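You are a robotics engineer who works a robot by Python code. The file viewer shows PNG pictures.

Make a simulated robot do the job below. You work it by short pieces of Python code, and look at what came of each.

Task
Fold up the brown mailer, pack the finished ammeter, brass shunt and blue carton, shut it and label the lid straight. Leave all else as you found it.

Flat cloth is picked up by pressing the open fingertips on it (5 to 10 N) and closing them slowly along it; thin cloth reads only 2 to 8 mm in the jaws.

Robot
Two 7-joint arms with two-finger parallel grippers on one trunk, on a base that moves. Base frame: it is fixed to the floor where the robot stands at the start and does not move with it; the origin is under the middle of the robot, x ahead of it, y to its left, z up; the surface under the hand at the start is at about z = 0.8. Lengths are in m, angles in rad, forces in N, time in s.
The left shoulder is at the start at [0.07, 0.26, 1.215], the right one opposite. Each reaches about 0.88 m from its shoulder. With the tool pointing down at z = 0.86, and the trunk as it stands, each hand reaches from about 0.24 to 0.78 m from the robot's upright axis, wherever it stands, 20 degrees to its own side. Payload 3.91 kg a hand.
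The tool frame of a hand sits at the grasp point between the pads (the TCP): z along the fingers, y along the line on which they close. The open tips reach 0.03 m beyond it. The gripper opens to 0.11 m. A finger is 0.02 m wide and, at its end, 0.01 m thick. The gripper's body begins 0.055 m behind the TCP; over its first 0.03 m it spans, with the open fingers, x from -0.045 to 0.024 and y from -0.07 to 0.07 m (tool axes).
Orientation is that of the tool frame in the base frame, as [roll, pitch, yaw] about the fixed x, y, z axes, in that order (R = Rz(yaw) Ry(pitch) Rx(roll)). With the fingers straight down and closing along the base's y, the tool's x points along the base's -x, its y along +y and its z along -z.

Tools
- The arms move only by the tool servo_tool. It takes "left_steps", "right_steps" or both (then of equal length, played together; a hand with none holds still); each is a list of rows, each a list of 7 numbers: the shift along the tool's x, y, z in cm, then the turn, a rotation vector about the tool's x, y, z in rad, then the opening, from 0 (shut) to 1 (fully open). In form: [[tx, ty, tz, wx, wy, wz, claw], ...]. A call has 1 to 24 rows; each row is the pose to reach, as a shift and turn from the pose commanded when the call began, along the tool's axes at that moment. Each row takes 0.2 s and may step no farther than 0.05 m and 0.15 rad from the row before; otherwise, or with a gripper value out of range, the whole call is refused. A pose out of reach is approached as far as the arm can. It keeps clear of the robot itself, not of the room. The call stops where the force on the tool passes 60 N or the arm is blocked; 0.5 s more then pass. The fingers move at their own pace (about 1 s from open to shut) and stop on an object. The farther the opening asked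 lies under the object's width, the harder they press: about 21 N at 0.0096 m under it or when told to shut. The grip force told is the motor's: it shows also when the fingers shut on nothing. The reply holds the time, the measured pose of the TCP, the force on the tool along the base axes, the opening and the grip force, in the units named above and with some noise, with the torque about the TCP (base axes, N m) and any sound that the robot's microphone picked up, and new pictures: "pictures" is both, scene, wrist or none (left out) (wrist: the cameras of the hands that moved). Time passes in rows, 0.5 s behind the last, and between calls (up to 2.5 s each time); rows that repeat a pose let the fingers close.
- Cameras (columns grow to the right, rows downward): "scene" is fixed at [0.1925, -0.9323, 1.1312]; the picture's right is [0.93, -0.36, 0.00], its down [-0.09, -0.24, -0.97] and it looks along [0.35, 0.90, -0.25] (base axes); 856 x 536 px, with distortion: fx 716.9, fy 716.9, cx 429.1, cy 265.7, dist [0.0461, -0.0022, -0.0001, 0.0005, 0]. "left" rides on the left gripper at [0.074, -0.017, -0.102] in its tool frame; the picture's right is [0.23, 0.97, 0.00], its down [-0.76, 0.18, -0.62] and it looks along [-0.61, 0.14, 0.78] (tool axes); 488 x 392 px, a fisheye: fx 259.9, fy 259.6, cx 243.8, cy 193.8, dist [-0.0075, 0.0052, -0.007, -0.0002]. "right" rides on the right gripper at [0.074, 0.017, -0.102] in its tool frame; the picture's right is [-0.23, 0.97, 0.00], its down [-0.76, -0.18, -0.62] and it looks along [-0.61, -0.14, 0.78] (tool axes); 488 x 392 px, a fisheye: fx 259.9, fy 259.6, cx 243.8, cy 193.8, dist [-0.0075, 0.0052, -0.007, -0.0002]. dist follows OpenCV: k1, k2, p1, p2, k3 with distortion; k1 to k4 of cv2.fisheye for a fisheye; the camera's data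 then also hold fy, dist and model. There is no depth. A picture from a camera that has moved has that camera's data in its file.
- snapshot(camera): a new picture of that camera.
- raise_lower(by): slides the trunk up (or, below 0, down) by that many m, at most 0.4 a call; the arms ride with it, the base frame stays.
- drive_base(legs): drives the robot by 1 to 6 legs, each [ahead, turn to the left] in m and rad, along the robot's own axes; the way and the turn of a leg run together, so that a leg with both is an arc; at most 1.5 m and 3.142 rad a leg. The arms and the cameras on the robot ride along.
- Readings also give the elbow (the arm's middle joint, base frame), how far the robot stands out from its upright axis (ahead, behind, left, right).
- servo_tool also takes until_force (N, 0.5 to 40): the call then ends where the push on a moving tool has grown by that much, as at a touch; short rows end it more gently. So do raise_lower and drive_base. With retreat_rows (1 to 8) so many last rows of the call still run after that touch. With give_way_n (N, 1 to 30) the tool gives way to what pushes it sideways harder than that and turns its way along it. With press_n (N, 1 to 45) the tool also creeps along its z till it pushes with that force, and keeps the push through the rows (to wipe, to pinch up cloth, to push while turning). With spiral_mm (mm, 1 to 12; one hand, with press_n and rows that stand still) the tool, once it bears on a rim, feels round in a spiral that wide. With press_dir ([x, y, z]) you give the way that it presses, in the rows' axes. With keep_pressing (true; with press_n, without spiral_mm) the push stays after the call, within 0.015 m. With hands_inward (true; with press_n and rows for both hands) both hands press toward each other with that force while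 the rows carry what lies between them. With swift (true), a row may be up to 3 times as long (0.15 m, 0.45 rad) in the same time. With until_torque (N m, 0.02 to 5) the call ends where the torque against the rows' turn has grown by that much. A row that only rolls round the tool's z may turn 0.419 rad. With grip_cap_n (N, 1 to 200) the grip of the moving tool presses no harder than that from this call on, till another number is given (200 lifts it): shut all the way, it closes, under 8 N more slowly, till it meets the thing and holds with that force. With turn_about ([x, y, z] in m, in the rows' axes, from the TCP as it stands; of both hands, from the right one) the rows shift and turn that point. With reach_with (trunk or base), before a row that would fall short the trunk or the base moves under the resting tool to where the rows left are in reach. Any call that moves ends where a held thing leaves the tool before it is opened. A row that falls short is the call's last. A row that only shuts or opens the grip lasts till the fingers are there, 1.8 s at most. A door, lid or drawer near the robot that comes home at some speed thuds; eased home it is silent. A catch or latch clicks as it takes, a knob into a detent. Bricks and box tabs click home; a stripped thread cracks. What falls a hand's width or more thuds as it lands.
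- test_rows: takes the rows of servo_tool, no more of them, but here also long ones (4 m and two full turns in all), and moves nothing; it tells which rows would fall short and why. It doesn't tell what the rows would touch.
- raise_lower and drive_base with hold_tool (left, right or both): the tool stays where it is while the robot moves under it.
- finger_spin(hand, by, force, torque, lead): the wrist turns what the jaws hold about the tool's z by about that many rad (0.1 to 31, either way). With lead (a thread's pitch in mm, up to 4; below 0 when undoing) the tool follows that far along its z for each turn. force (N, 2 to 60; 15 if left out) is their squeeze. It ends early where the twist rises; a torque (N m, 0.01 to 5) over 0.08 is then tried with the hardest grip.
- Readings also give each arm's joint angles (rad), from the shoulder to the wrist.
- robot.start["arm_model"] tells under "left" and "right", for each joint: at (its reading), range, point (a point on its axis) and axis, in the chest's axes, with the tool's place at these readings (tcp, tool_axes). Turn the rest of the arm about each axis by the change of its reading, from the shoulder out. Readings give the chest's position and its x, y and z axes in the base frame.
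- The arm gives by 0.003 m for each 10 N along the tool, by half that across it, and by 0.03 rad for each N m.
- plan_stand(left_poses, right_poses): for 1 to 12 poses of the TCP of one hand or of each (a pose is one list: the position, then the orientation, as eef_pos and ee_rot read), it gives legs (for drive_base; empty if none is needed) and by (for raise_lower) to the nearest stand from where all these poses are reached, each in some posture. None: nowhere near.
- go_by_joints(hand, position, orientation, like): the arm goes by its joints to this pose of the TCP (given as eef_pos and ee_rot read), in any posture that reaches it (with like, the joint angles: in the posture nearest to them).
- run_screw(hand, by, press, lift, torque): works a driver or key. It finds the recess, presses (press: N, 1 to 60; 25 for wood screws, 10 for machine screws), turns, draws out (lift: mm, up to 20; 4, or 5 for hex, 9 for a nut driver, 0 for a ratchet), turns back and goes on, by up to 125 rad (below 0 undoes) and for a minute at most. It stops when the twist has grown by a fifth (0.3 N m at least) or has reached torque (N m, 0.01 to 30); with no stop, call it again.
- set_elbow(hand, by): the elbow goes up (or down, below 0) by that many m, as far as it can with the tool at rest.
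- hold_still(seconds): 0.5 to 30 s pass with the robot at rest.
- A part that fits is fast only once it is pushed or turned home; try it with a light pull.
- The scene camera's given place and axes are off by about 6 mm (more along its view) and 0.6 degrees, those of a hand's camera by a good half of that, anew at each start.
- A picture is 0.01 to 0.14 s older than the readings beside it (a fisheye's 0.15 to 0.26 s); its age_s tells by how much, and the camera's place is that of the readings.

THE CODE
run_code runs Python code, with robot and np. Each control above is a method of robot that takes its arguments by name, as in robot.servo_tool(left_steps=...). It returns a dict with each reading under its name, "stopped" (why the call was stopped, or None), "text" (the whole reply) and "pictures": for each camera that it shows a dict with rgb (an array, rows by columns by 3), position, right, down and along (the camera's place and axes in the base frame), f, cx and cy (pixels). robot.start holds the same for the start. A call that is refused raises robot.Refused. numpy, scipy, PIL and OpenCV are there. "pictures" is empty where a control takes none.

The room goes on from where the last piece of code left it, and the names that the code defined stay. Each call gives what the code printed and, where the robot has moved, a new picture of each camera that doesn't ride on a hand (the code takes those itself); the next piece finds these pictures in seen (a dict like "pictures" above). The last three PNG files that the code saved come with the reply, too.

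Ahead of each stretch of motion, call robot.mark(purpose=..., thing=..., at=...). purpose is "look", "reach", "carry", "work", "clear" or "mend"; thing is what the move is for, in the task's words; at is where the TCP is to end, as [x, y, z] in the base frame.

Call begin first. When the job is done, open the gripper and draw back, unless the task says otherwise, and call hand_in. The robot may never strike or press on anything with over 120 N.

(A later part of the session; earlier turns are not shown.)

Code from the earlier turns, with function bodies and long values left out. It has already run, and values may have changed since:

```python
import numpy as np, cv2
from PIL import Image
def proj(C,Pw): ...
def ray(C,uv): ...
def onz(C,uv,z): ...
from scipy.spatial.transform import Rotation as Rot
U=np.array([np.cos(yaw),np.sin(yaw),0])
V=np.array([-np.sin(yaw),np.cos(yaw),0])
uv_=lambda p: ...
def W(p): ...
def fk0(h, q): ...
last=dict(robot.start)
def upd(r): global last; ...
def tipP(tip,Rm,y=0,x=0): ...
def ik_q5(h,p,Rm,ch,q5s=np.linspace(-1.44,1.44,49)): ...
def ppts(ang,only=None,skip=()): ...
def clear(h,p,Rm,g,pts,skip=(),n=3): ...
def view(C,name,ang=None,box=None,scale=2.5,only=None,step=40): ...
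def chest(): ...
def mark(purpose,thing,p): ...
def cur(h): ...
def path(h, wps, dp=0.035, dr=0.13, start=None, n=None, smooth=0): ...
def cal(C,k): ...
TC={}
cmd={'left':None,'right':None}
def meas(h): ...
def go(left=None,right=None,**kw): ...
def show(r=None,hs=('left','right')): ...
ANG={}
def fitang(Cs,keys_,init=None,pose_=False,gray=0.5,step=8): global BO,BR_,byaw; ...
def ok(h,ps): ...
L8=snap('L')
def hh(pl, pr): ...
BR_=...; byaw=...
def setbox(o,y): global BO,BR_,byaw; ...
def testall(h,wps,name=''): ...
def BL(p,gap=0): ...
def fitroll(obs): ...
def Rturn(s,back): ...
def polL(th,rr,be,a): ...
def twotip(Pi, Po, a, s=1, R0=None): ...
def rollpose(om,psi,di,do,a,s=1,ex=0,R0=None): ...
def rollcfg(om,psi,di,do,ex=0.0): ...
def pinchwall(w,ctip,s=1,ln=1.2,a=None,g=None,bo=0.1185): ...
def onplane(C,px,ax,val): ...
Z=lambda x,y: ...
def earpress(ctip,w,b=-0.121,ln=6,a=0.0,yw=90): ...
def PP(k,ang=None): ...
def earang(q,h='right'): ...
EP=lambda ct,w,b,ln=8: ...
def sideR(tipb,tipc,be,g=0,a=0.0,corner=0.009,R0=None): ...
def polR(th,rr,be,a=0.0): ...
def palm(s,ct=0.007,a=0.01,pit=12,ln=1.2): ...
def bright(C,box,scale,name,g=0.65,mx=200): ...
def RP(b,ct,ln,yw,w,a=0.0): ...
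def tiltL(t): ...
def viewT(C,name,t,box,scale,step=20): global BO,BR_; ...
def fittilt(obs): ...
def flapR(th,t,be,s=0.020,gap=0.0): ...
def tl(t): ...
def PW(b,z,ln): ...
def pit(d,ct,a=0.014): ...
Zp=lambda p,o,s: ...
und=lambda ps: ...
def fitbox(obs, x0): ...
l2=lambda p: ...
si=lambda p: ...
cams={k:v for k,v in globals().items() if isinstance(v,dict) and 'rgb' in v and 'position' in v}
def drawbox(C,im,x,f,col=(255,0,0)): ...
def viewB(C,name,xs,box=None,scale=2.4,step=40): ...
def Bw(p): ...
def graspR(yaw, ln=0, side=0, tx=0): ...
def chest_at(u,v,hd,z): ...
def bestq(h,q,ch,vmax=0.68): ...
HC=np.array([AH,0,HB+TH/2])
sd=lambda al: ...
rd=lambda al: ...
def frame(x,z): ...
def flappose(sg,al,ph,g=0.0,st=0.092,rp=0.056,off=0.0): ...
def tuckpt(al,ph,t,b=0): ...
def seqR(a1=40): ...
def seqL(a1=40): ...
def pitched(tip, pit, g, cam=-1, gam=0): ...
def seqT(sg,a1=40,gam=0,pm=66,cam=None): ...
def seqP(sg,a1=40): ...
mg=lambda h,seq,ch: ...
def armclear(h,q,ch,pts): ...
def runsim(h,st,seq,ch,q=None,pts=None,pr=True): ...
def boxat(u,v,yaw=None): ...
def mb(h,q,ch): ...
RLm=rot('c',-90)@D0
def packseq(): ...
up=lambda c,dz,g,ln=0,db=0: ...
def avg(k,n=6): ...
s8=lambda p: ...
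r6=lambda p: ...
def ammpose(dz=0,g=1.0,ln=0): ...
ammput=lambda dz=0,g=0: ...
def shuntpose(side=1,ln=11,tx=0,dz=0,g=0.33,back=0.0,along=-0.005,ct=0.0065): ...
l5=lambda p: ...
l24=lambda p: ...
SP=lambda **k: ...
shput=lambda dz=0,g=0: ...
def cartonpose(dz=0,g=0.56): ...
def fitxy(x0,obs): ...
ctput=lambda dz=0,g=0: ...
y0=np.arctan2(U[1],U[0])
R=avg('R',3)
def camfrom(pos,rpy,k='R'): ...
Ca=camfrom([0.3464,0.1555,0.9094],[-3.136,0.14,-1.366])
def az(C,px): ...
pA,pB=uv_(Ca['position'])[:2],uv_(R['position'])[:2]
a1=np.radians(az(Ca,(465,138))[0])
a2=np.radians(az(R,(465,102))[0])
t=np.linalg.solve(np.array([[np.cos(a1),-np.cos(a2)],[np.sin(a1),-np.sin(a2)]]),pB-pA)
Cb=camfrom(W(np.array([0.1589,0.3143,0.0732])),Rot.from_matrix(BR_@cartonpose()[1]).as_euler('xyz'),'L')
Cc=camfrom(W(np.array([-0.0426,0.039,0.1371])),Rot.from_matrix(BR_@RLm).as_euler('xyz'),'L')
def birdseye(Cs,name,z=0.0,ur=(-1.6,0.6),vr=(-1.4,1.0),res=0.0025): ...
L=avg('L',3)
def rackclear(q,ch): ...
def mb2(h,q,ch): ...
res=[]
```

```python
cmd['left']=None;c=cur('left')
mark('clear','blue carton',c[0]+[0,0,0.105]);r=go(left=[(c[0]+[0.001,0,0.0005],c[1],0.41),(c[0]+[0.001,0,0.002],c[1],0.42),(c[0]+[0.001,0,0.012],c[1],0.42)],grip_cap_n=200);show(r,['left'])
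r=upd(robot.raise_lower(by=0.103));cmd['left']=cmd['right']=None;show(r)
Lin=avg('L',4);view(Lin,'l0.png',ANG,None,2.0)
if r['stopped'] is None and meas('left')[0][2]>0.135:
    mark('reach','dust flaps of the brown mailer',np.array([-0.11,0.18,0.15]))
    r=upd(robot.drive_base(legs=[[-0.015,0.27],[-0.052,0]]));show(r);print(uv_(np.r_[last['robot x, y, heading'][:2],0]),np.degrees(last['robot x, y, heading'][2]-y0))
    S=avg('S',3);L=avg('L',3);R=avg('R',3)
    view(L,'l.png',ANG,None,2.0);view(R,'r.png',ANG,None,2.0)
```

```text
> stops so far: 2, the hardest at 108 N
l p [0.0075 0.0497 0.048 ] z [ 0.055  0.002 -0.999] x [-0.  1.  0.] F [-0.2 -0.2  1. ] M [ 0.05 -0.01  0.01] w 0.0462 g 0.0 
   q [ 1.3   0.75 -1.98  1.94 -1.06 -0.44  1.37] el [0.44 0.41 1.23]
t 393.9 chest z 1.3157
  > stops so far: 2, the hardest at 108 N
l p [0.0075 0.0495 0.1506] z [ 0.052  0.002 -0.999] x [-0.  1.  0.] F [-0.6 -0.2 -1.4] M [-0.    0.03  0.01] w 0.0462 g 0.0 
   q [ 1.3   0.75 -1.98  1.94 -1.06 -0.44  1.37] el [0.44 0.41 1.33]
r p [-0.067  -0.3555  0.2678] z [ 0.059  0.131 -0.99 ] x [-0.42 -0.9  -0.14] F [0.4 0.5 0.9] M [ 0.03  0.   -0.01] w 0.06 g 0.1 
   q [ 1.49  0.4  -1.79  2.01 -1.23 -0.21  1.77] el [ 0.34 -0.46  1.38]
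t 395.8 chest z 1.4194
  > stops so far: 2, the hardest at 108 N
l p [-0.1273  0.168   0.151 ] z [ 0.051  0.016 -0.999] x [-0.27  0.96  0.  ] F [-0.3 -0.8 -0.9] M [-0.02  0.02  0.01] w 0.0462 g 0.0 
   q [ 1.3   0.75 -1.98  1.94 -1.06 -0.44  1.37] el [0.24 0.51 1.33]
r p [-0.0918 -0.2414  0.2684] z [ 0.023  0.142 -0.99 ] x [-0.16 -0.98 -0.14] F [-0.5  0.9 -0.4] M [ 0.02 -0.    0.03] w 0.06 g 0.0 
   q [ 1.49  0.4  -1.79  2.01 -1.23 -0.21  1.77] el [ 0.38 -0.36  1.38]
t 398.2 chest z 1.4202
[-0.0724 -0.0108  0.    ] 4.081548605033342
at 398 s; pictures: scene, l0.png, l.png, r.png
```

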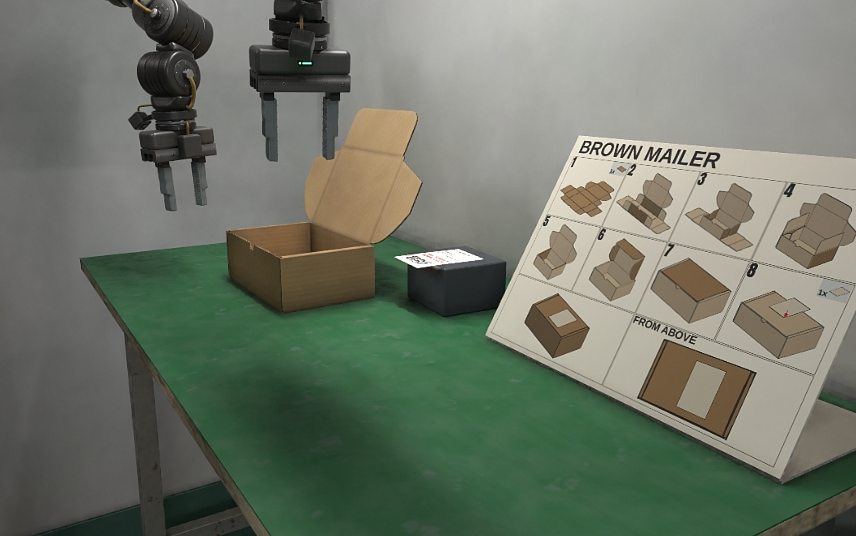

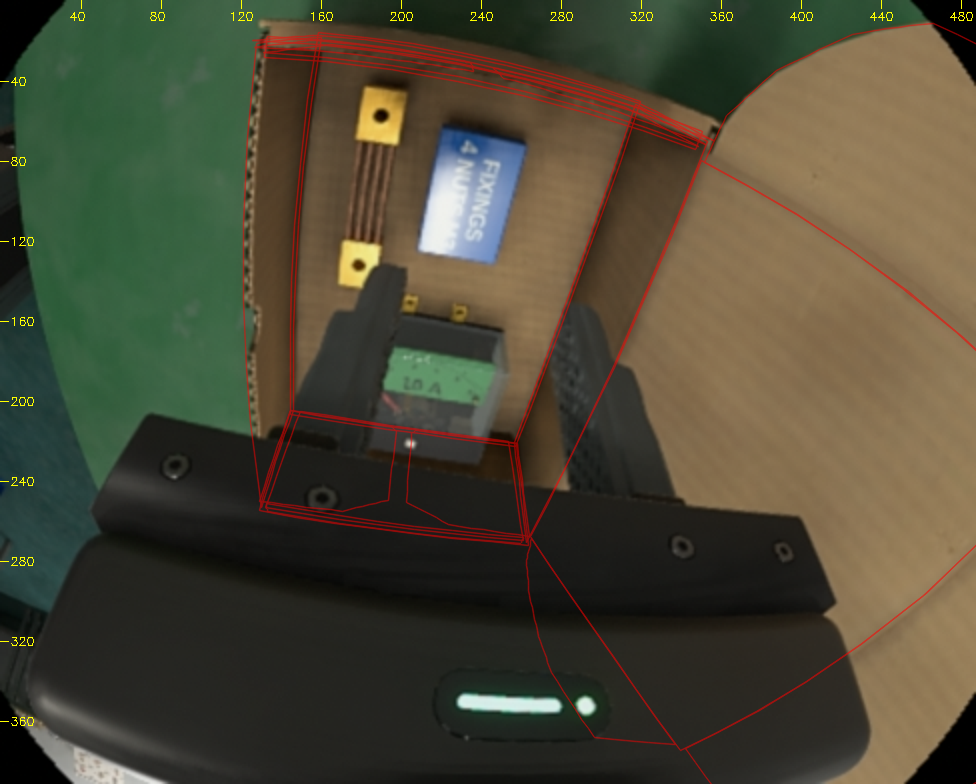

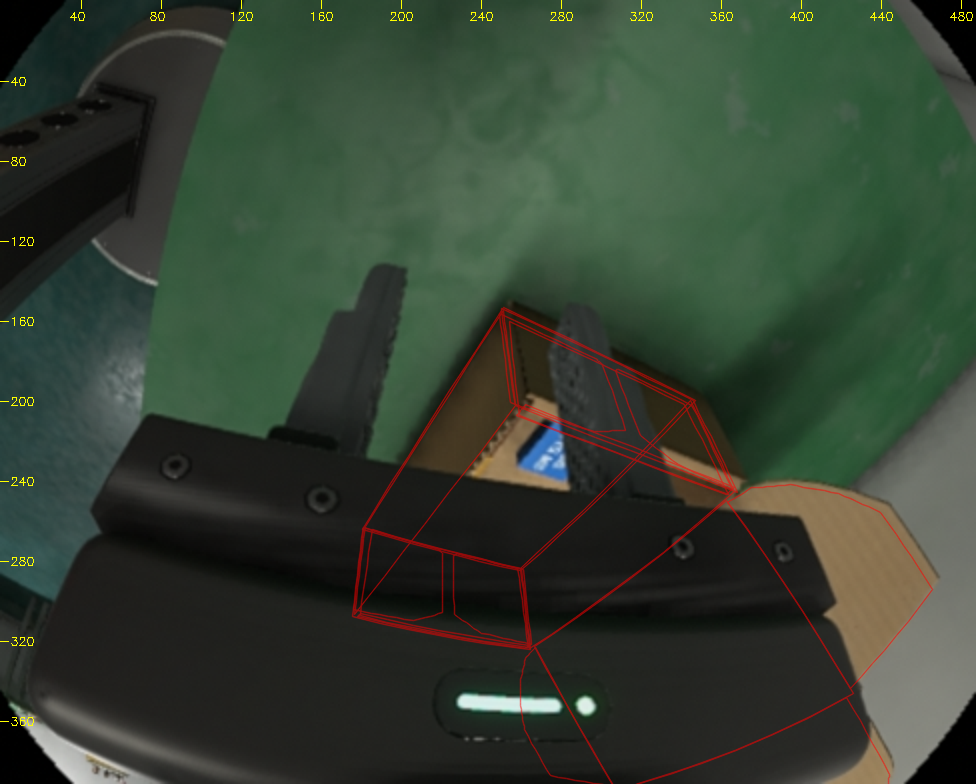

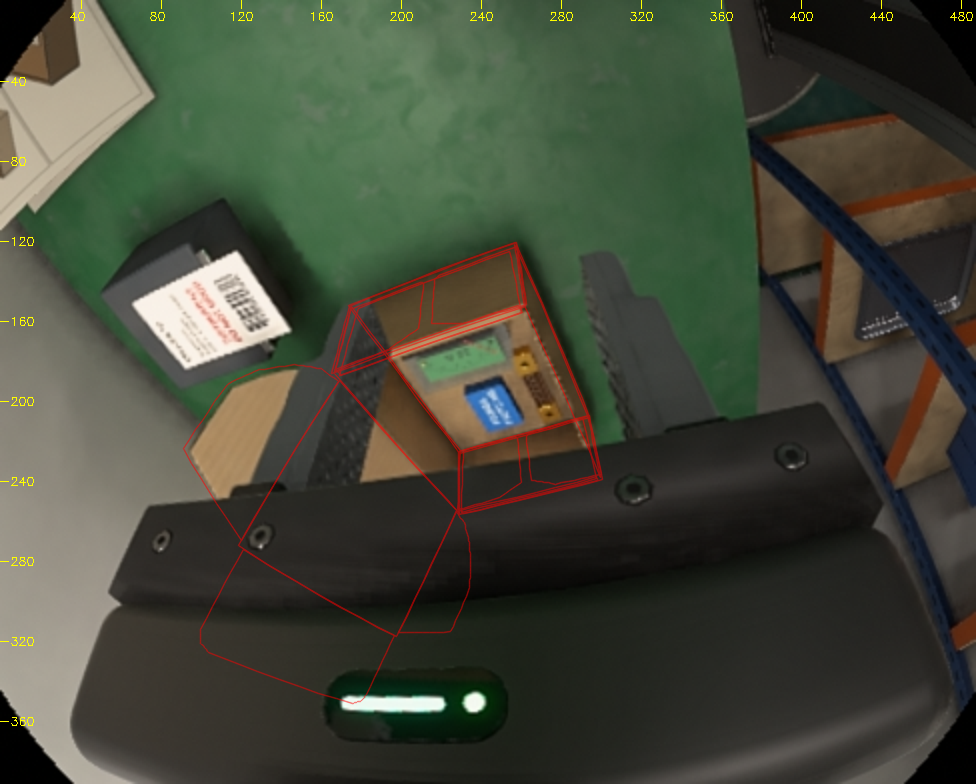

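```python
setbox(W(np.array([0.001,0.0013,0])),byaw);PT=ppts(ANG);LB=0.1077
def flappose(sg,al,ph,g=0.0,st=0.092,rp=0.056,off=0.0):
    t=np.radians(ph);f=sg*np.cos(t)*np.array([0,1,0])+np.sin(t)*rd(al);n=-sg*np.sin(t)*np.array([0,1,0])+np.cos(t)*rd(al)
    Rm=frame(f,-sd(al));return (tipP(HC+st*sd(al)+[0,sg*LB,0]+rp*f+off*n,Rm),Rm,g)
def over(sg,ct,a,w,rp=0.056,al=-8):
    Rm=frame([0,sg,0],-sd(al));return (tipP([a,sg*(LB+rp),ct],Rm),Rm,w/0.11)
def foldseq(sg):
    return [over(sg,0.176,0.119-(0.006 if sg>0 else 0),0.04),flappose(sg,-8,0,0.1),flappose(sg,-7,45),flappose(sg,-5,96),flappose(sg,20,96),flappose(sg,42,96)]
app={}
for h,sg in(('left',1),('right',-1)):
    a_=0.122-(0.007 if sg>0 else 0)
    w=[over(sg,0.232,0.02,0.05,0.066,0),over(sg,0.228,a_+0.003,0.05,0.060),over(sg,0.212,a_+0.003,0.05,0.057)]
    app[h]=path(h,w,dp=0.034,smooth=1)
    print(h,len(app[h]),[clear(h,*q,PT,n=1)[0][0] for q in app[h]])
    q=runsim(h,cur(h),w+foldseq(sg),chest());testall(h,w+foldseq(sg))
    if sg>0: print('rack',rackclear(q,chest()))
A2={**ANG,'lid':42,'dL':96,'dR':96};print(clear('left',*flappose(1,42,96),ppts(A2,skip=['dL']),n=3),hh(flappose(1,42,96),flappose(-1,42,96)))
```

```text
left 9 [0.0721, 0.0845, 0.1007, 0.0984, 0.0784, 0.0575, 0.0363, 0.0243, 0.0163]
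   0 e0.000 m0.25 [ 1.58  0.6  -1.93  1.51 -1.21  0.03  0.88] elv0.51 None None
   1 e0.000 m0.10 [ 1.5   0.06 -2.47  0.42 -1.19  0.83  0.46] elv0.45 None None
   2 e0.000 m0.05 [ 1.48  0.05 -2.51  0.42 -1.12  0.85  0.52] elv0.28 None None
   3 e0.000 m0.02 [ 1.42  0.05 -2.55  0.41 -1.02  0.85  0.59] elv0.28 None None
   4 e0.000 m0.21 [ 1.45  0.18 -2.2   0.63 -1.18  0.5   0.51] elv0.33 None None
   5 e0.000 m0.16 [ 1.42  0.38 -1.85  1.02 -1.31  0.12  1.42] elv0.39 None None
   6 e0.000 m0.10 [ 1.36  0.38 -1.71  1.2  -1.37 -0.04  2.46] elv0.40 None None
   7 e0.000 m0.15 [ 1.22  0.62 -1.72  1.79 -1.08 -0.66  2.69] elv0.47 None None
   8 e0.000 m0.36 [ 1.08  0.7  -2.09  1.91  0.01 -1.12  2.03] elv0.50 None None
 every row is in reach
rack 0.051
right 8 [0.1662, 0.1399, 0.1149, 0.0885, 0.0622, 0.0381, 0.027, 0.0181]
   0 e0.000 m0.21 [ 1.54  0.05 -1.88  1.32 -1.26  0.05  1.31] elv-0.23 None None
   1 e0.019 m0.02 [ 1.55 -0.29 -2.55  0.54 -0.91  0.91  1.15] elv-0.10 None None
   2 e0.021 m0.02 [ 1.52 -0.29 -2.55  0.54 -0.88  0.88  1.17] elv-0.12 None None
   3 e0.024 m0.02 [ 1.45 -0.29 -2.55  0.49 -0.86  0.85  1.17] elv-0.11 None None
   4 e0.014 m0.02 [ 1.42 -0.32 -2.55  0.46 -0.96  0.84  1.09] elv-0.10 None None
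   5 e0.001 m0.02 [ 1.39 -0.22 -1.91  0.57 -1.33  0.24  1.65] elv-0.10 None None
   6 e0.000 m0.08 [ 1.34 -0.28 -1.73  0.55 -1.39  0.03  2.55] elv-0.11 None None
   7 e0.000 m0.03 [ 1.08 -0.05 -1.48  1.31 -1.44 -0.84  2.96] elv-0.14 None None
   8 e0.000 m0.03 [ 0.95 -0.02 -1.7   1.45 -1.13 -1.33  2.95] elv-0.19 None None
 right hand would fall short: row 2, 3, 4, 5 (row 2: joint 3 at its end (1 is at the shoulder); short by 0.019 m and 0.017 rad; another posture of the arm reaches the last pose; with reach_with the robot looks for a place from which the rows are in reach)
[(0.0058, 'aux', 'tuck'), (0.0148, 'flange', 'tuck'), (0.0216, 'tip+', 'iL')] (0.0594, 'R:body', 'L:body')
at 398 s; pictures: scene
```

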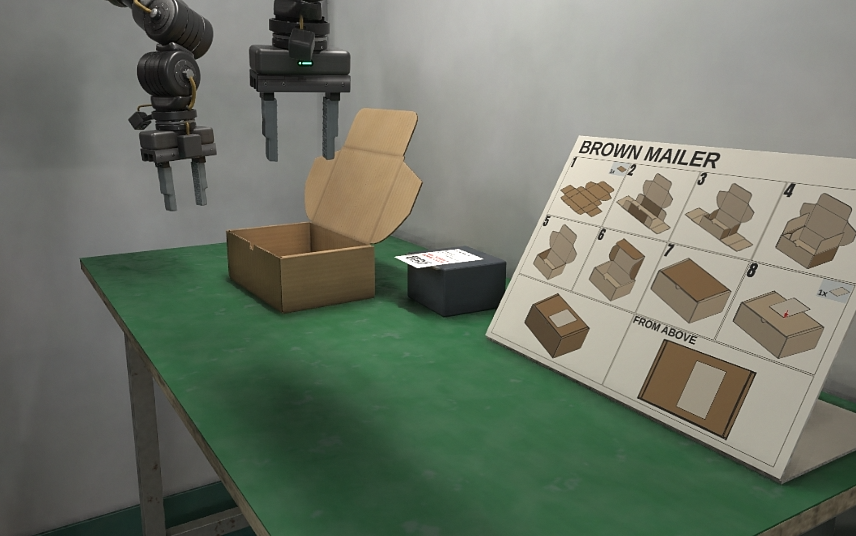

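```python
def flappose(sg,al,ph,g=0.0,st=0.092,rp=0.054,off=0.0,gam=0,back=0.0):
    t=np.radians(ph);f=sg*np.cos(t)*np.array([0,1,0])+np.sin(t)*rd(al);n=-sg*np.sin(t)*np.array([0,1,0])+np.cos(t)*rd(al)
    z=-sd(al)*np.cos(np.radians(gam))-f*np.sin(np.radians(gam))
    Rm=frame(f,z);return (tipP(HC+st*sd(al)+[0,sg*LB,0]+rp*f+off*n,Rm)-back*z,Rm,g)
def over(sg,a,w,back=0.0,al=0,gam=0,rp=0.054):
    q=flappose(sg,al,0,gam=gam,rp=rp);return (tipP([a,sg*(LB+rp),0.176],q[1])-back*q[1][:,2],q[1],w/0.11)
def tests(h,sg,gam,al0):
    a_=0.122-(0.007 if sg>0 else 0)
    w=[(np.array([0.0,sg*0.19,0.265]),over(sg,0,0,gam=gam,al=al0)[1],0.45),over(sg,a_+0.008,0.05,0.05,al0,gam),over(sg,a_+0.003,0.05,0,al0,gam),flappose(sg,-4,0,0.1,gam=gam),flappose(sg,-4,45,gam=gam),flappose(sg,-3,96,gam=gam),flappose(sg,20,96,gam=gam),flappose(sg,40,96,gam=gam),flappose(sg,40,96,gam=gam,back=0.05)]
    print(h,gam,al0);q=runsim(h,cur(h),w,chest());testall(h,w)
    if sg>0: print('rack',rackclear(q,chest()))
    return w,q
for gam in(10,18): tests('right',-1,gam,3)
for gam in(0,8): tests('left',1,gam,3)
```

```text
right 10 3
   0 e0.000 m0.25 [ 1.5   0.25 -1.8   1.59 -1.15 -0.09  1.35] elv-0.30 None None
   1 e0.000 m0.33 [ 1.5  -0.02 -1.93  0.79 -1.08  0.26  0.92] elv-0.20 None None
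   2 e0.000 m0.31 [ 1.41 -0.09 -2.    0.64 -1.01  0.29  0.88] elv-0.18 None None
   3 e0.000 m0.33 [ 1.41 -0.05 -1.95  0.75 -1.1   0.32  0.92] elv-0.18 None None
   4 e0.000 m0.24 [ 1.33  0.06 -1.67  1.12 -1.22 -0.15  1.85] elv-0.20 None None
   5 e0.000 m0.10 [ 1.3  -0.14 -1.63  0.99 -1.37 -0.33  2.81] elv-0.16 None None
   6 e0.002 m0.02 [ 1.   -0.05 -1.45  1.37 -1.45 -1.11  2.98] elv-0.17 None None
   7 e0.000 m0.02 [ 0.95 -0.05 -1.8   1.45 -1.06 -1.46  2.97] elv-0.19 None None
   8 e0.000 m0.05 [ 0.7   0.   -1.43  1.61 -1.25 -1.75  2.8 ] elv-0.20 None None
 every row is in reach
right 18 3
   0 e0.000 m0.27 [ 1.45  0.35 -1.75  1.64 -1.04 -0.09  1.28] elv-0.34 None None
   1 e0.000 m0.44 [ 1.47  0.11 -1.86  0.91 -0.99  0.26  0.9 ] elv-0.25 None None
   2 e0.000 m0.43 [ 1.38  0.03 -1.91  0.77 -0.93  0.28  0.86] elv-0.22 None None
   3 e0.000 m0.45 [ 1.38  0.06 -1.87  0.87 -1.01  0.3   0.92] elv-0.23 None None
   4 e0.000 m0.35 [ 1.28  0.17 -1.63  1.31 -1.12 -0.29  1.88] elv-0.24 None None
   5 e0.000 m0.09 [ 1.26 -0.11 -1.6   1.13 -1.38 -0.54  2.91] elv-0.17 None None
   6 e0.003 m0.02 [ 0.91 -0.05 -1.42  1.4  -1.45 -1.34  2.97] elv-0.18 None None
   7 e0.000 m0.04 [ 0.95 -0.08 -1.94  1.42 -0.91 -1.57  2.97] elv-0.18 None None
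   8 e0.000 m0.07 [ 0.8  -0.02 -1.72  1.59 -1.   -1.8   2.84] elv-0.19 None None
 every row is in reach
left 0 3
   0 e0.000 m0.27 [ 1.58  0.69 -1.92  1.65 -1.19 -0.06  0.92] elv0.51 None None
   1 e0.000 m0.28 [ 1.54  0.35 -1.99  0.96 -1.15  0.19  0.63] elv0.48 None None
   2 e0.000 m0.34 [ 1.45  0.32 -2.02  0.87 -1.08  0.18  0.6 ] elv0.38 None None
   3 e0.000 m0.29 [ 1.46  0.32 -2.03  0.89 -1.17  0.26  0.6 ] elv0.37 None None
   4 e0.000 m0.18 [ 1.4   0.43 -1.8   1.14 -1.29  0.03  1.48] elv0.41 None None
   5 e0.000 m0.11 [ 1.35  0.41 -1.68  1.25 -1.36 -0.1   2.49] elv0.41 None None
   6 e0.000 m0.16 [ 1.21  0.62 -1.7   1.78 -1.09 -0.66  2.68] elv0.47 None None
   7 e0.000 m0.37 [ 1.06  0.72 -1.97  1.92 -0.19 -1.1   2.12] elv0.50 None None
   8 e0.000 m0.41 [ 1.06  0.78 -1.88  2.1  -0.4  -1.22  2.25] elv0.52 None None
 every row is in reach
rack 0.051
left 8 3
   0 e0.000 m0.36 [ 1.56  0.77 -1.89  1.64 -1.1   0.02  0.83] elv0.52 None None
   1 e0.000 m0.37 [ 1.53  0.43 -1.97  0.95 -1.08  0.3   0.57] elv0.51 None None
   2 e0.000 m0.41 [ 1.44  0.38 -1.99  0.87 -1.01  0.29  0.55] elv0.41 None None
   3 e0.000 m0.36 [ 1.45  0.38 -2.01  0.89 -1.1   0.36  0.56] elv0.40 None None
   4 e0.000 m0.29 [ 1.37  0.56 -1.73  1.3  -1.18 -0.04  1.5 ] elv0.45 None None
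   5 e0.000 m0.15 [ 1.31  0.48 -1.64  1.44 -1.31 -0.28  2.58] elv0.45 None None
   6 e0.000 m0.20 [ 1.15  0.65 -1.7   1.86 -1.   -0.86  2.64] elv0.48 None None
   7 e0.000 m0.19 [ 1.15  0.61 -2.38  1.9   0.51 -1.19  1.82] elv0.50 None None
   8 e0.000 m0.06 [ 1.11  0.58 -2.51  2.06  1.21 -1.28  1.23] elv0.47 None None
 every row is in reach
rack 0.051
at 398 s; pictures: scene
```

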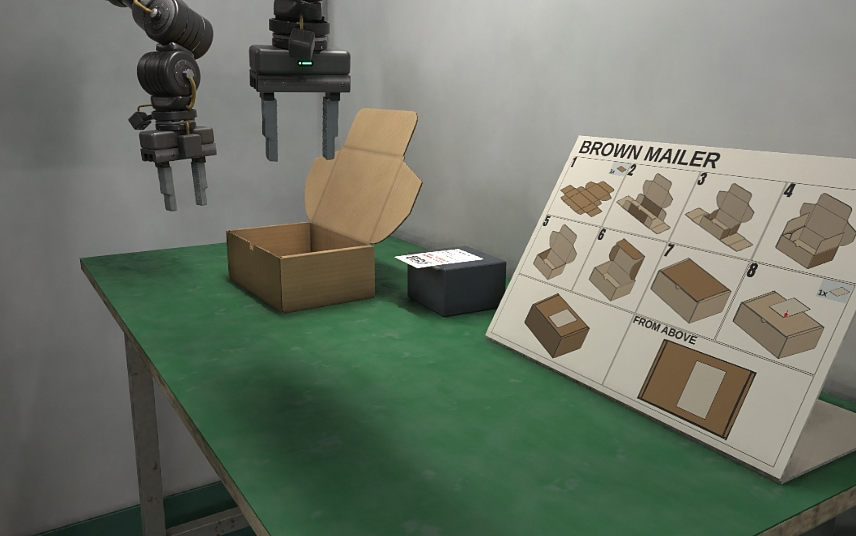

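```python
ch=chest()
for gam in(4,8,12):
  for ph in(93,97):
    o=[]
    for al in(-4,4,12,20,30,40):
        s_=[x for x in ik_q5('right',W(flappose(-1,al,ph,gam=gam)[0]),BR_@flappose(-1,al,ph,gam=gam)[1],ch,np.linspace(-1.46,0.6,70)) if x[0][2]<-0.8 and x[0][1]<1.8 and x[2][2]>0.95]
        b_=max(s_,key=lambda x:x[1]);o.append('%.2f(q5 %.2f q3 %.2f)'%(b_[1],b_[0][4],b_[0][2]))
    print(gam,ph,' '.join(o))
for gam in(4,8):
    w=[over(-1,0.13,0.05,0.05,4,gam),over(-1,0.125,0.05,0,4,gam),flappose(-1,-4,0,0.1,gam=gam)]+[flappose(-1,-4,p,gam=gam) for p in(25,50,70,85,95)]+[flappose(-1,a,95,gam=gam) for a in np.linspace(0,40,11)]
    testall('right',w)
```

```text
4 93 0.21(q5 -1.25 q3 -1.89) 0.15(q5 -1.31 q3 -1.71) 0.26(q5 0.42 q3 -0.85) 0.36(q5 0.18 q3 -0.96) 0.48(q5 -0.44 q3 -1.16) 0.52(q5 0.18 q3 -1.70)
4 97 0.19(q5 -1.28 q3 -1.85) 0.10(q5 -1.34 q3 -1.67) 0.26(q5 0.39 q3 -0.84) 0.36(q5 0.15 q3 -0.96) 0.48(q5 -0.33 q3 -1.19) 0.51(q5 0.03 q3 -1.68)
8 93 0.19(q5 -1.28 q3 -1.79) 0.21(q5 0.57 q3 -0.81) 0.31(q5 0.33 q3 -0.89) 0.41(q5 0.06 q3 -1.03) 0.50(q5 -0.56 q3 -1.30) 0.50(q5 0.09 q3 -1.84)
8 97 0.16(q5 -1.31 q3 -1.76) 0.21(q5 0.51 q3 -0.80) 0.30(q5 0.30 q3 -0.90) 0.40(q5 0.09 q3 -1.05) 0.49(q5 -0.50 q3 -1.31) 0.49(q5 0.09 q3 -1.83)
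12 93 0.16(q5 -1.28 q3 -1.77) 0.25(q5 0.42 q3 -0.83) 0.35(q5 0.21 q3 -0.94) 0.44(q5 -0.47 q3 -1.03) 0.50(q5 -0.59 q3 -1.45) 0.46(q5 0.09 q3 -1.98)
12 97 0.13(q5 -1.34 q3 -1.68) 0.24(q5 0.39 q3 -0.84) 0.34(q5 0.21 q3 -0.96) 0.43(q5 0.45 q3 -1.25) 0.49(q5 -0.56 q3 -1.44) 0.45(q5 0.06 q3 -1.95)
 every row is in reach
 every row is in reach
at 398 s; pictures: scene
```

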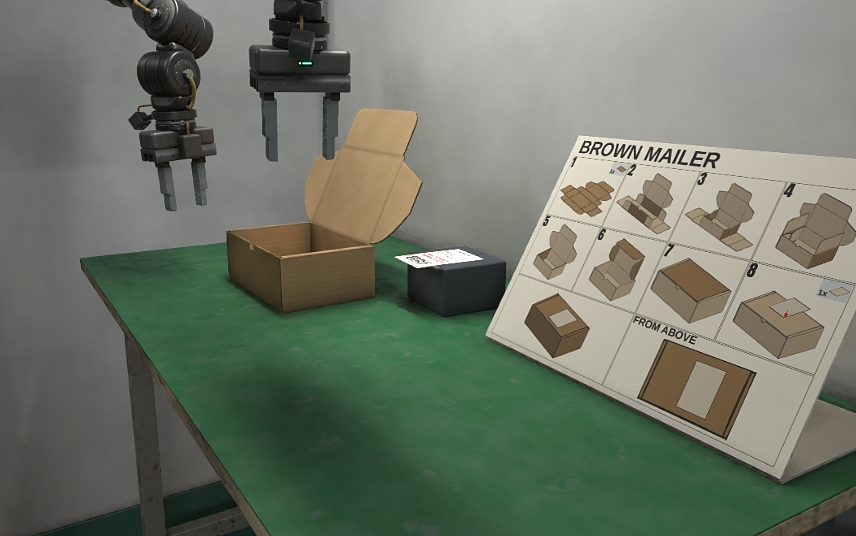

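```python
GM={1:3,-1:6}
app={}
for h,sg in(('left',1),('right',-1)):
    a_=0.122-(0.007 if sg>0 else 0);gam=GM[sg]
    w=[(np.array([0.02,sg*0.18,0.265]),over(sg,0,0,gam=gam,al=3)[1],0.45),over(sg,a_+0.008,0.05,0.052,3,gam,0.058),over(sg,a_+0.006,0.05,0.030,3,gam)]
    app[h]=path(h,w,dp=0.034,smooth=1,n=9)
    print(h,[clear(h,*q,PT,n=1)[0][0] for q in app[h]],clear(h,*over(sg,a_+0.004,0.05,0,3,gam),PT,n=3))
if ok('left',app['left']) and ok('right',app['right']):
    mark('reach','dust flaps of the brown mailer',app['left'][-1][0]);r=go(left=app['left']+[app['left'][-1]]*2,right=app['right']);show(r)
    S=avg('S',3);L=avg('L',3);R=avg('R',3)
    view(L,'l.png',ANG,None,2.0);view(R,'r.png',ANG,None,2.0);view(S,'s.png',ANG,(200,40,520,330),3.3,step=20)
```

```text
left [0.0733, 0.086, 0.1027, 0.0989, 0.0786, 0.0586, 0.0392, 0.0288, 0.0168] [(0.0138, 'tip+', 'dL'), (0.0143, 'tip-', 'dL'), (0.0148, 'fin+', 'dL')]
right [0.1692, 0.1456, 0.1229, 0.0999, 0.0766, 0.0545, 0.0386, 0.0318, 0.0192] [(0.0139, 'tip-', 'dR'), (0.0173, 'fin-', 'dR'), (0.0194, 'tip+', 'dR')]
  > stops so far: 2, the hardest at 108 N
l p [0.1183 0.1645 0.2362] z [ 0.052 -0.054 -0.997] x [ 0.    1.   -0.05] F [-0.3  0.1 -0.6] M [ 0.03 -0.03 -0.02] w 0.0488 g 0.1 
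   q [ 1.49  0.38 -1.96  0.92 -1.12  0.2   0.58] el [0.33 0.39 1.38]
r p [ 0.1267 -0.1694  0.235 ] z [ 0.054  0.11  -0.992] x [ 0.01 -0.99 -0.11] F [-0.4 -0.  -0.3] M [-0.02  0.    0.02] w 0.0502 g 0.0 
   q [ 1.46 -0.11 -1.98  0.64 -1.11  0.27  0.87] el [ 0.38 -0.17  1.37]
t 401.1 chest z 1.4213
at 401 s; pictures: scene, l.png, r.png, s.png
```

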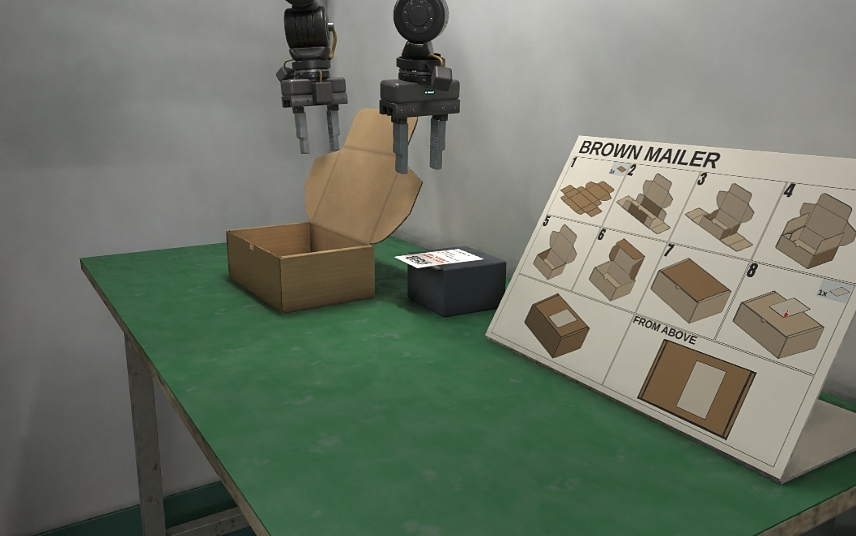

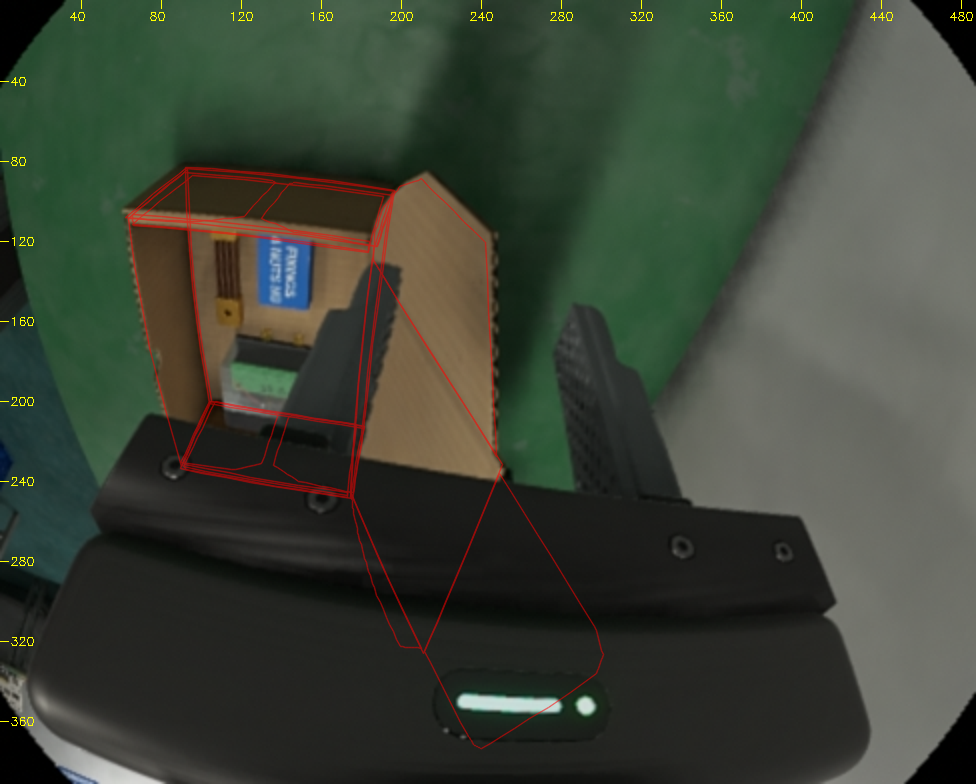

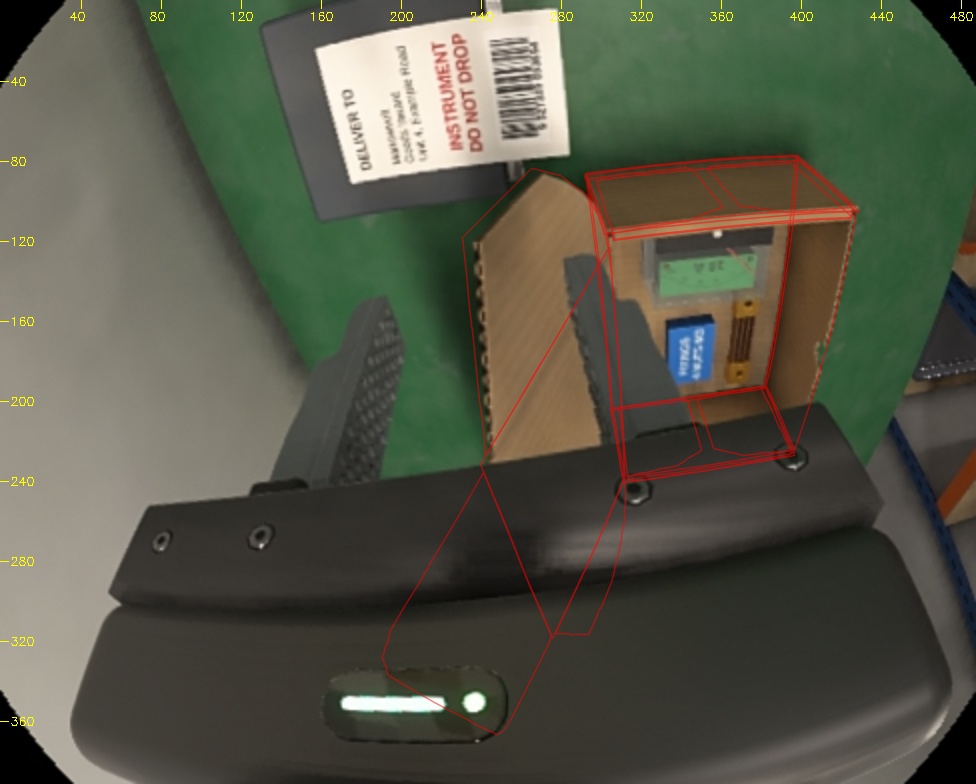

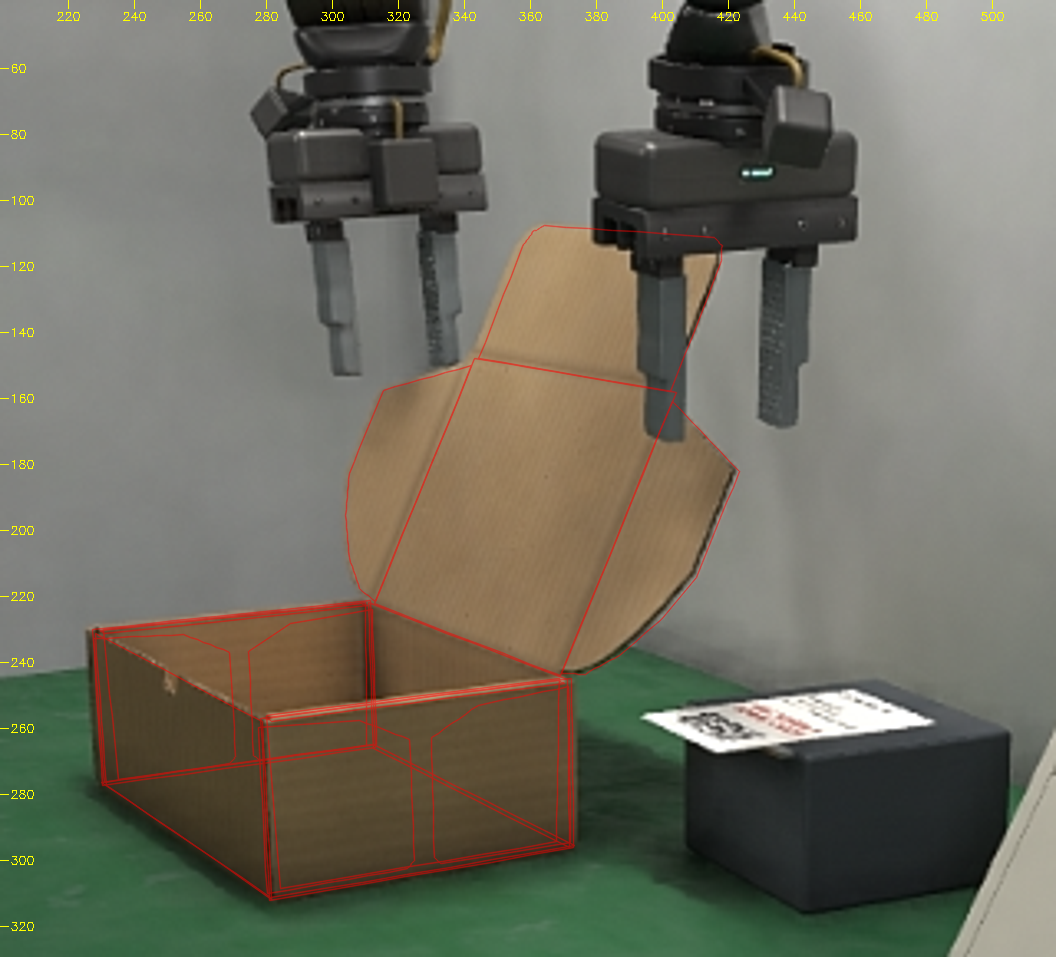

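```python
Rlab=R;Slab=S
fitang([S,L,R],['lid','dR','dL'],pose_=True,step=3);PT=ppts(ANG);cmd['left']=cmd['right']=None
rows={}
for h,sg in(('left',1),('right',-1)):
    a_=0.122-(0.007 if sg>0 else 0);gam=GM[sg]
    w=[over(sg,a_+0.005,0.046,0.014,3,gam),over(sg,a_+0.002,0.038,0.003,2,gam),over(sg,a_-0.008,0.026,0.002,0,gam),over(sg,a_-0.019,0.018,0.001,-2,gam),over(sg,0.090,0.012,0,-4,gam),flappose(sg,-4.5,3,0.07,gam=gam),flappose(sg,-4.5,3,0.06,gam=gam)]
    rows[h]=w;print(h,[clear(h,*q,PT,n=1)[0] for q in w[:3]])
if ok('left',rows['left']) and ok('right',rows['right']):
    mark('reach','dust flaps of the brown mailer',rows['left'][-1][0]);r=go(left=rows['left']+[rows['left'][-1]],right=rows['right']);show(r)
    S=avg('S',3);L=avg('L',3);R=avg('R',3);ANG.update(lid=-6,dL=6,dR=3)
    fitang([S,L,R],['lid','dR','dL','tuck'],pose_=False,step=2)
    view(L,'l.png',ANG,None,2.0);view(R,'r.png',ANG,None,2.0);view(S,'s.png',ANG,(200,40,520,330),3.3,step=20)
```

```text
pose shift mm/deg [0.3 2. ] 0.31
{'back': 89.9, 'lid': -25.5, 'dL': 5.7, 'tuck': 0.9, 'eBL': 90, 'eBR': 90, 'front': 89.5, 'eFL': 90, 'eFR': 90, 'oL': 90, 'sL': 90, 'iL': 90, 'dR': 0.4, 'oR': 90, 'sR': 90, 'iR': 90}
left [(0.0127, 'tip+', 'dL'), (0.0062, 'tip+', 'dL'), (-0.0064, 'tip+', 'dL')]
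right [(0.0162, 'tip-', 'dR'), (0.0096, 'tip-', 'dR'), (-0.0045, 'tip-', 'dR')]
  > stops so far: 2, the hardest at 108 N
l p [0.0837 0.164  0.2055] z [-0.074 -0.048 -0.996] x [-0.06  1.   -0.04] F [-0.2  0.9 -0.2] M [0.   0.01 0.  ] w 0.007 g 0.0 
   q [ 1.45  0.36 -2.    0.9  -1.16  0.27  0.64] el [0.33 0.39 1.36]
r p [ 0.0835 -0.1645  0.2071] z [-0.071  0.1   -0.992] x [-0.06 -0.99 -0.1 ] F [ 0.2 -0.4  0.4] M [-0.03 -0.   -0.02] w 0.0074 g 1.0 
   q [ 1.41 -0.14 -1.98  0.64 -1.17  0.32  0.93] el [ 0.37 -0.16  1.34]
t 403.4 chest z 1.4205
{'back': 89.9, 'lid': -7.0, 'dL': 7.2, 'tuck': 0.2, 'eBL': 90, 'eBR': 90, 'front': 89.5, 'eFL': 90, 'eFR': 90, 'oL': 90, 'sL': 90, 'iL': 90, 'dR': 5.9, 'oR': 90, 'sR': 90, 'iR': 90}
at 403 s; pictures: scene, l.png, r.png, s.png
```

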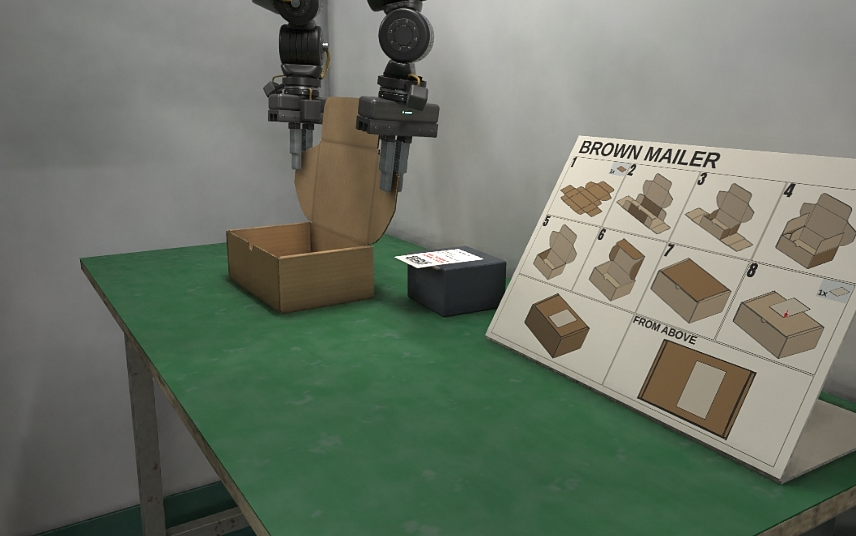

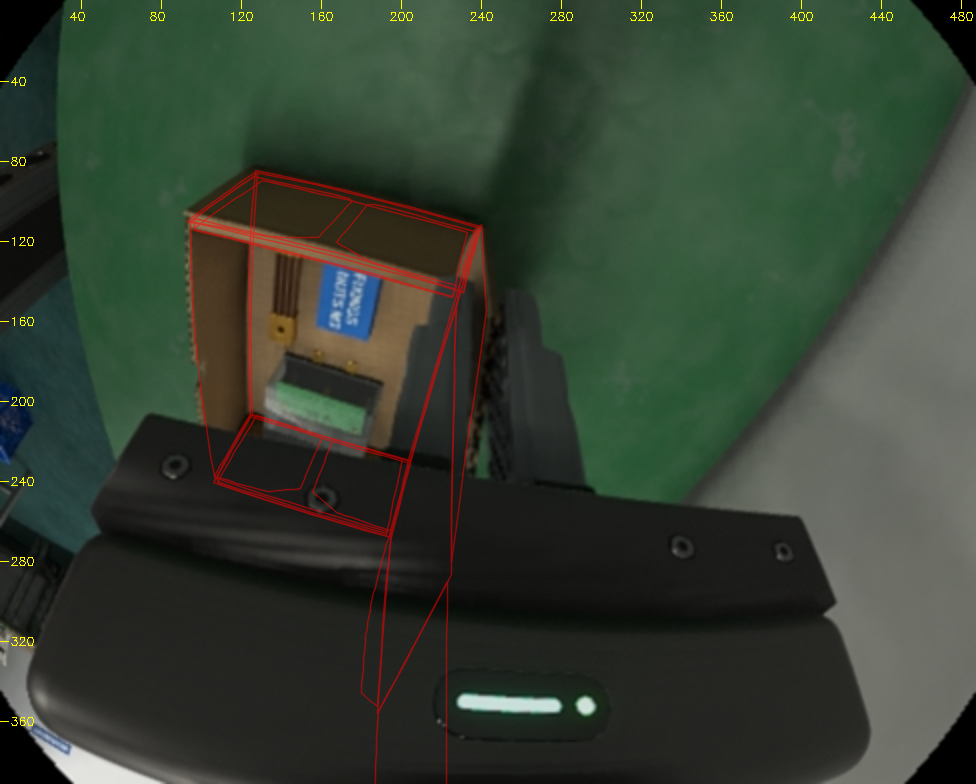

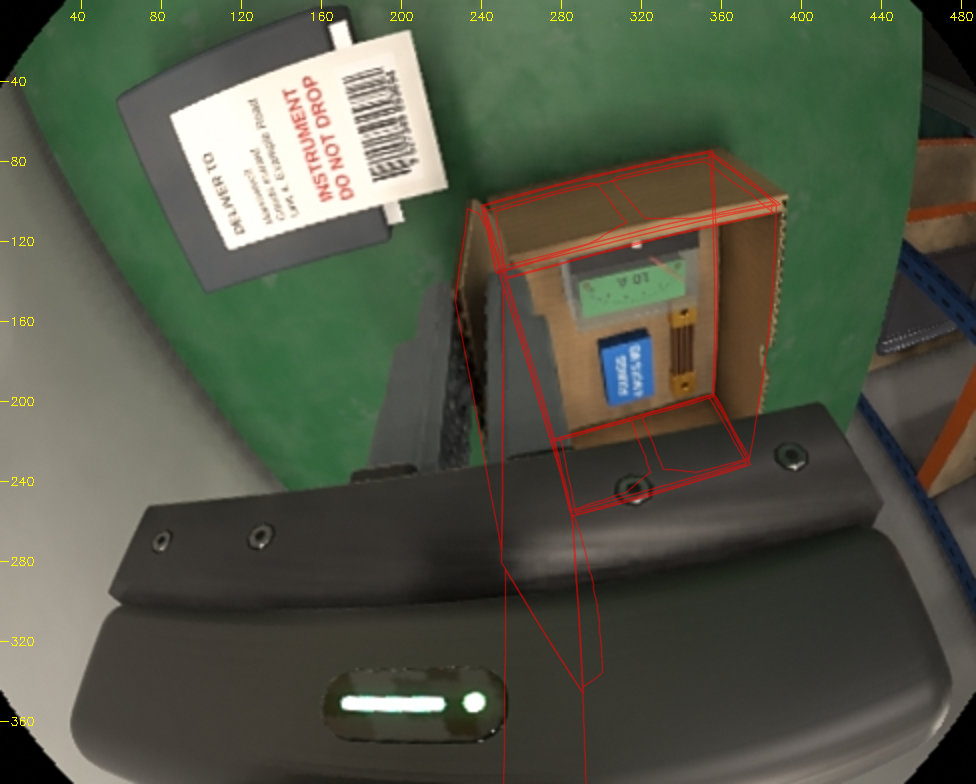

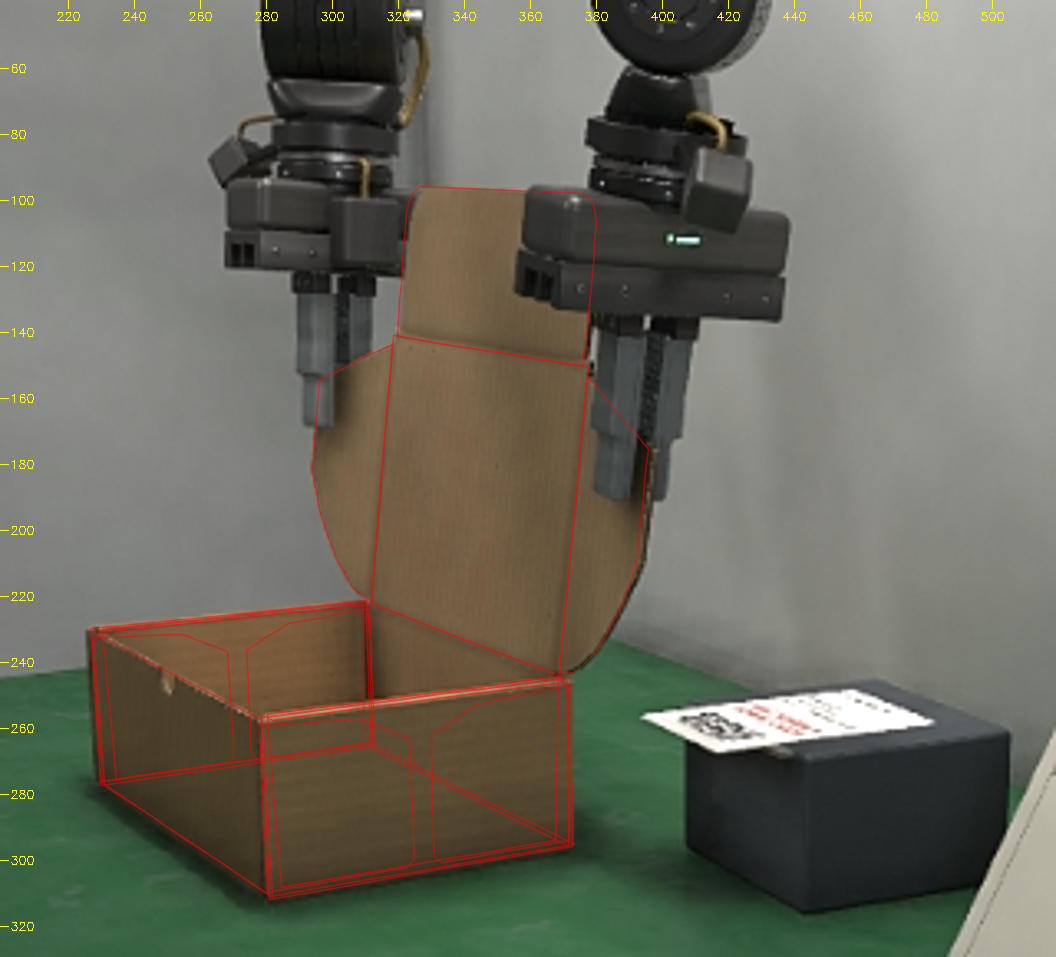

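```python
Rlab2=R
fitang([S,L,R],['lid','dR','dL'],pose_=True,step=2);cmd['left']=cmd['right']=None
phs=[4,4,4,9,16,24,32,40,48,56,64,72,80,87,92,95,95]
rows={h:[flappose(sg,-5,p,0.0,gam=GM[sg]) for p in phs] for h,sg in(('left',1),('right',-1))}
print([(rows[h][0][0]-cur(h)[0]).round(4) for h in rows])
if ok('left',rows['left']) and ok('right',rows['right']):
    mark('work','dust flaps of the brown mailer',rows['left'][-1][0]);r=go(left=rows['left'],right=rows['right'],grip_cap_n=16);show(r)
    S=avg('S',3);L=avg('L',3);R=avg('R',3);ANG.update(lid=-5,dL=94,dR=94)
    view(L,'l.png',ANG,None,2.0);view(R,'r.png',ANG,None,2.0);view(S,'s.png',ANG,(200,40,520,330),3.3,step=20)
```

```text
pose shift mm/deg [-2.7 -2.2] -0.45
{'back': 89.9, 'lid': -7.3, 'dL': 6.3, 'tuck': 0.2, 'eBL': 90, 'eBR': 90, 'front': 89.5, 'eFL': 90, 'eFR': 90, 'oL': 90, 'sL': 90, 'iL': 90, 'dR': 4.2, 'oR': 90, 'sR': 90, 'iR': 90}
[array([-0.0012, -0.0038,  0.0008]), array([-0.0036, -0.0031, -0.0008])]
  > stops so far: 2, the hardest at 108 N
l p [0.0319 0.1015 0.2108] z [-0.031  0.006 -0.999] x [-1.   -0.09  0.03] F [-0.2 -0.6 -2.8] M [ 0.08 -0.09 -0.08] w 0.0027 g 21.2 
   q [ 1.4   0.41 -1.8   1.31 -1.27 -0.06  2.53] el [0.32 0.4  1.35]
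r p [ 0.0301 -0.1026  0.2117] z [ 0.011 -0.009 -1.   ] x [-1.    0.09 -0.01] F [ 0.7 -1.1  2.5] M [0.09 0.17 0.05] w 0.0024 g 21.2 
   q [ 1.33 -0.18 -1.68  0.84 -1.37 -0.15  2.71] el [ 0.36 -0.14  1.33]
t 407.0 chest z 1.4217
at 407 s; pictures: scene, l.png, r.png, s.png
```

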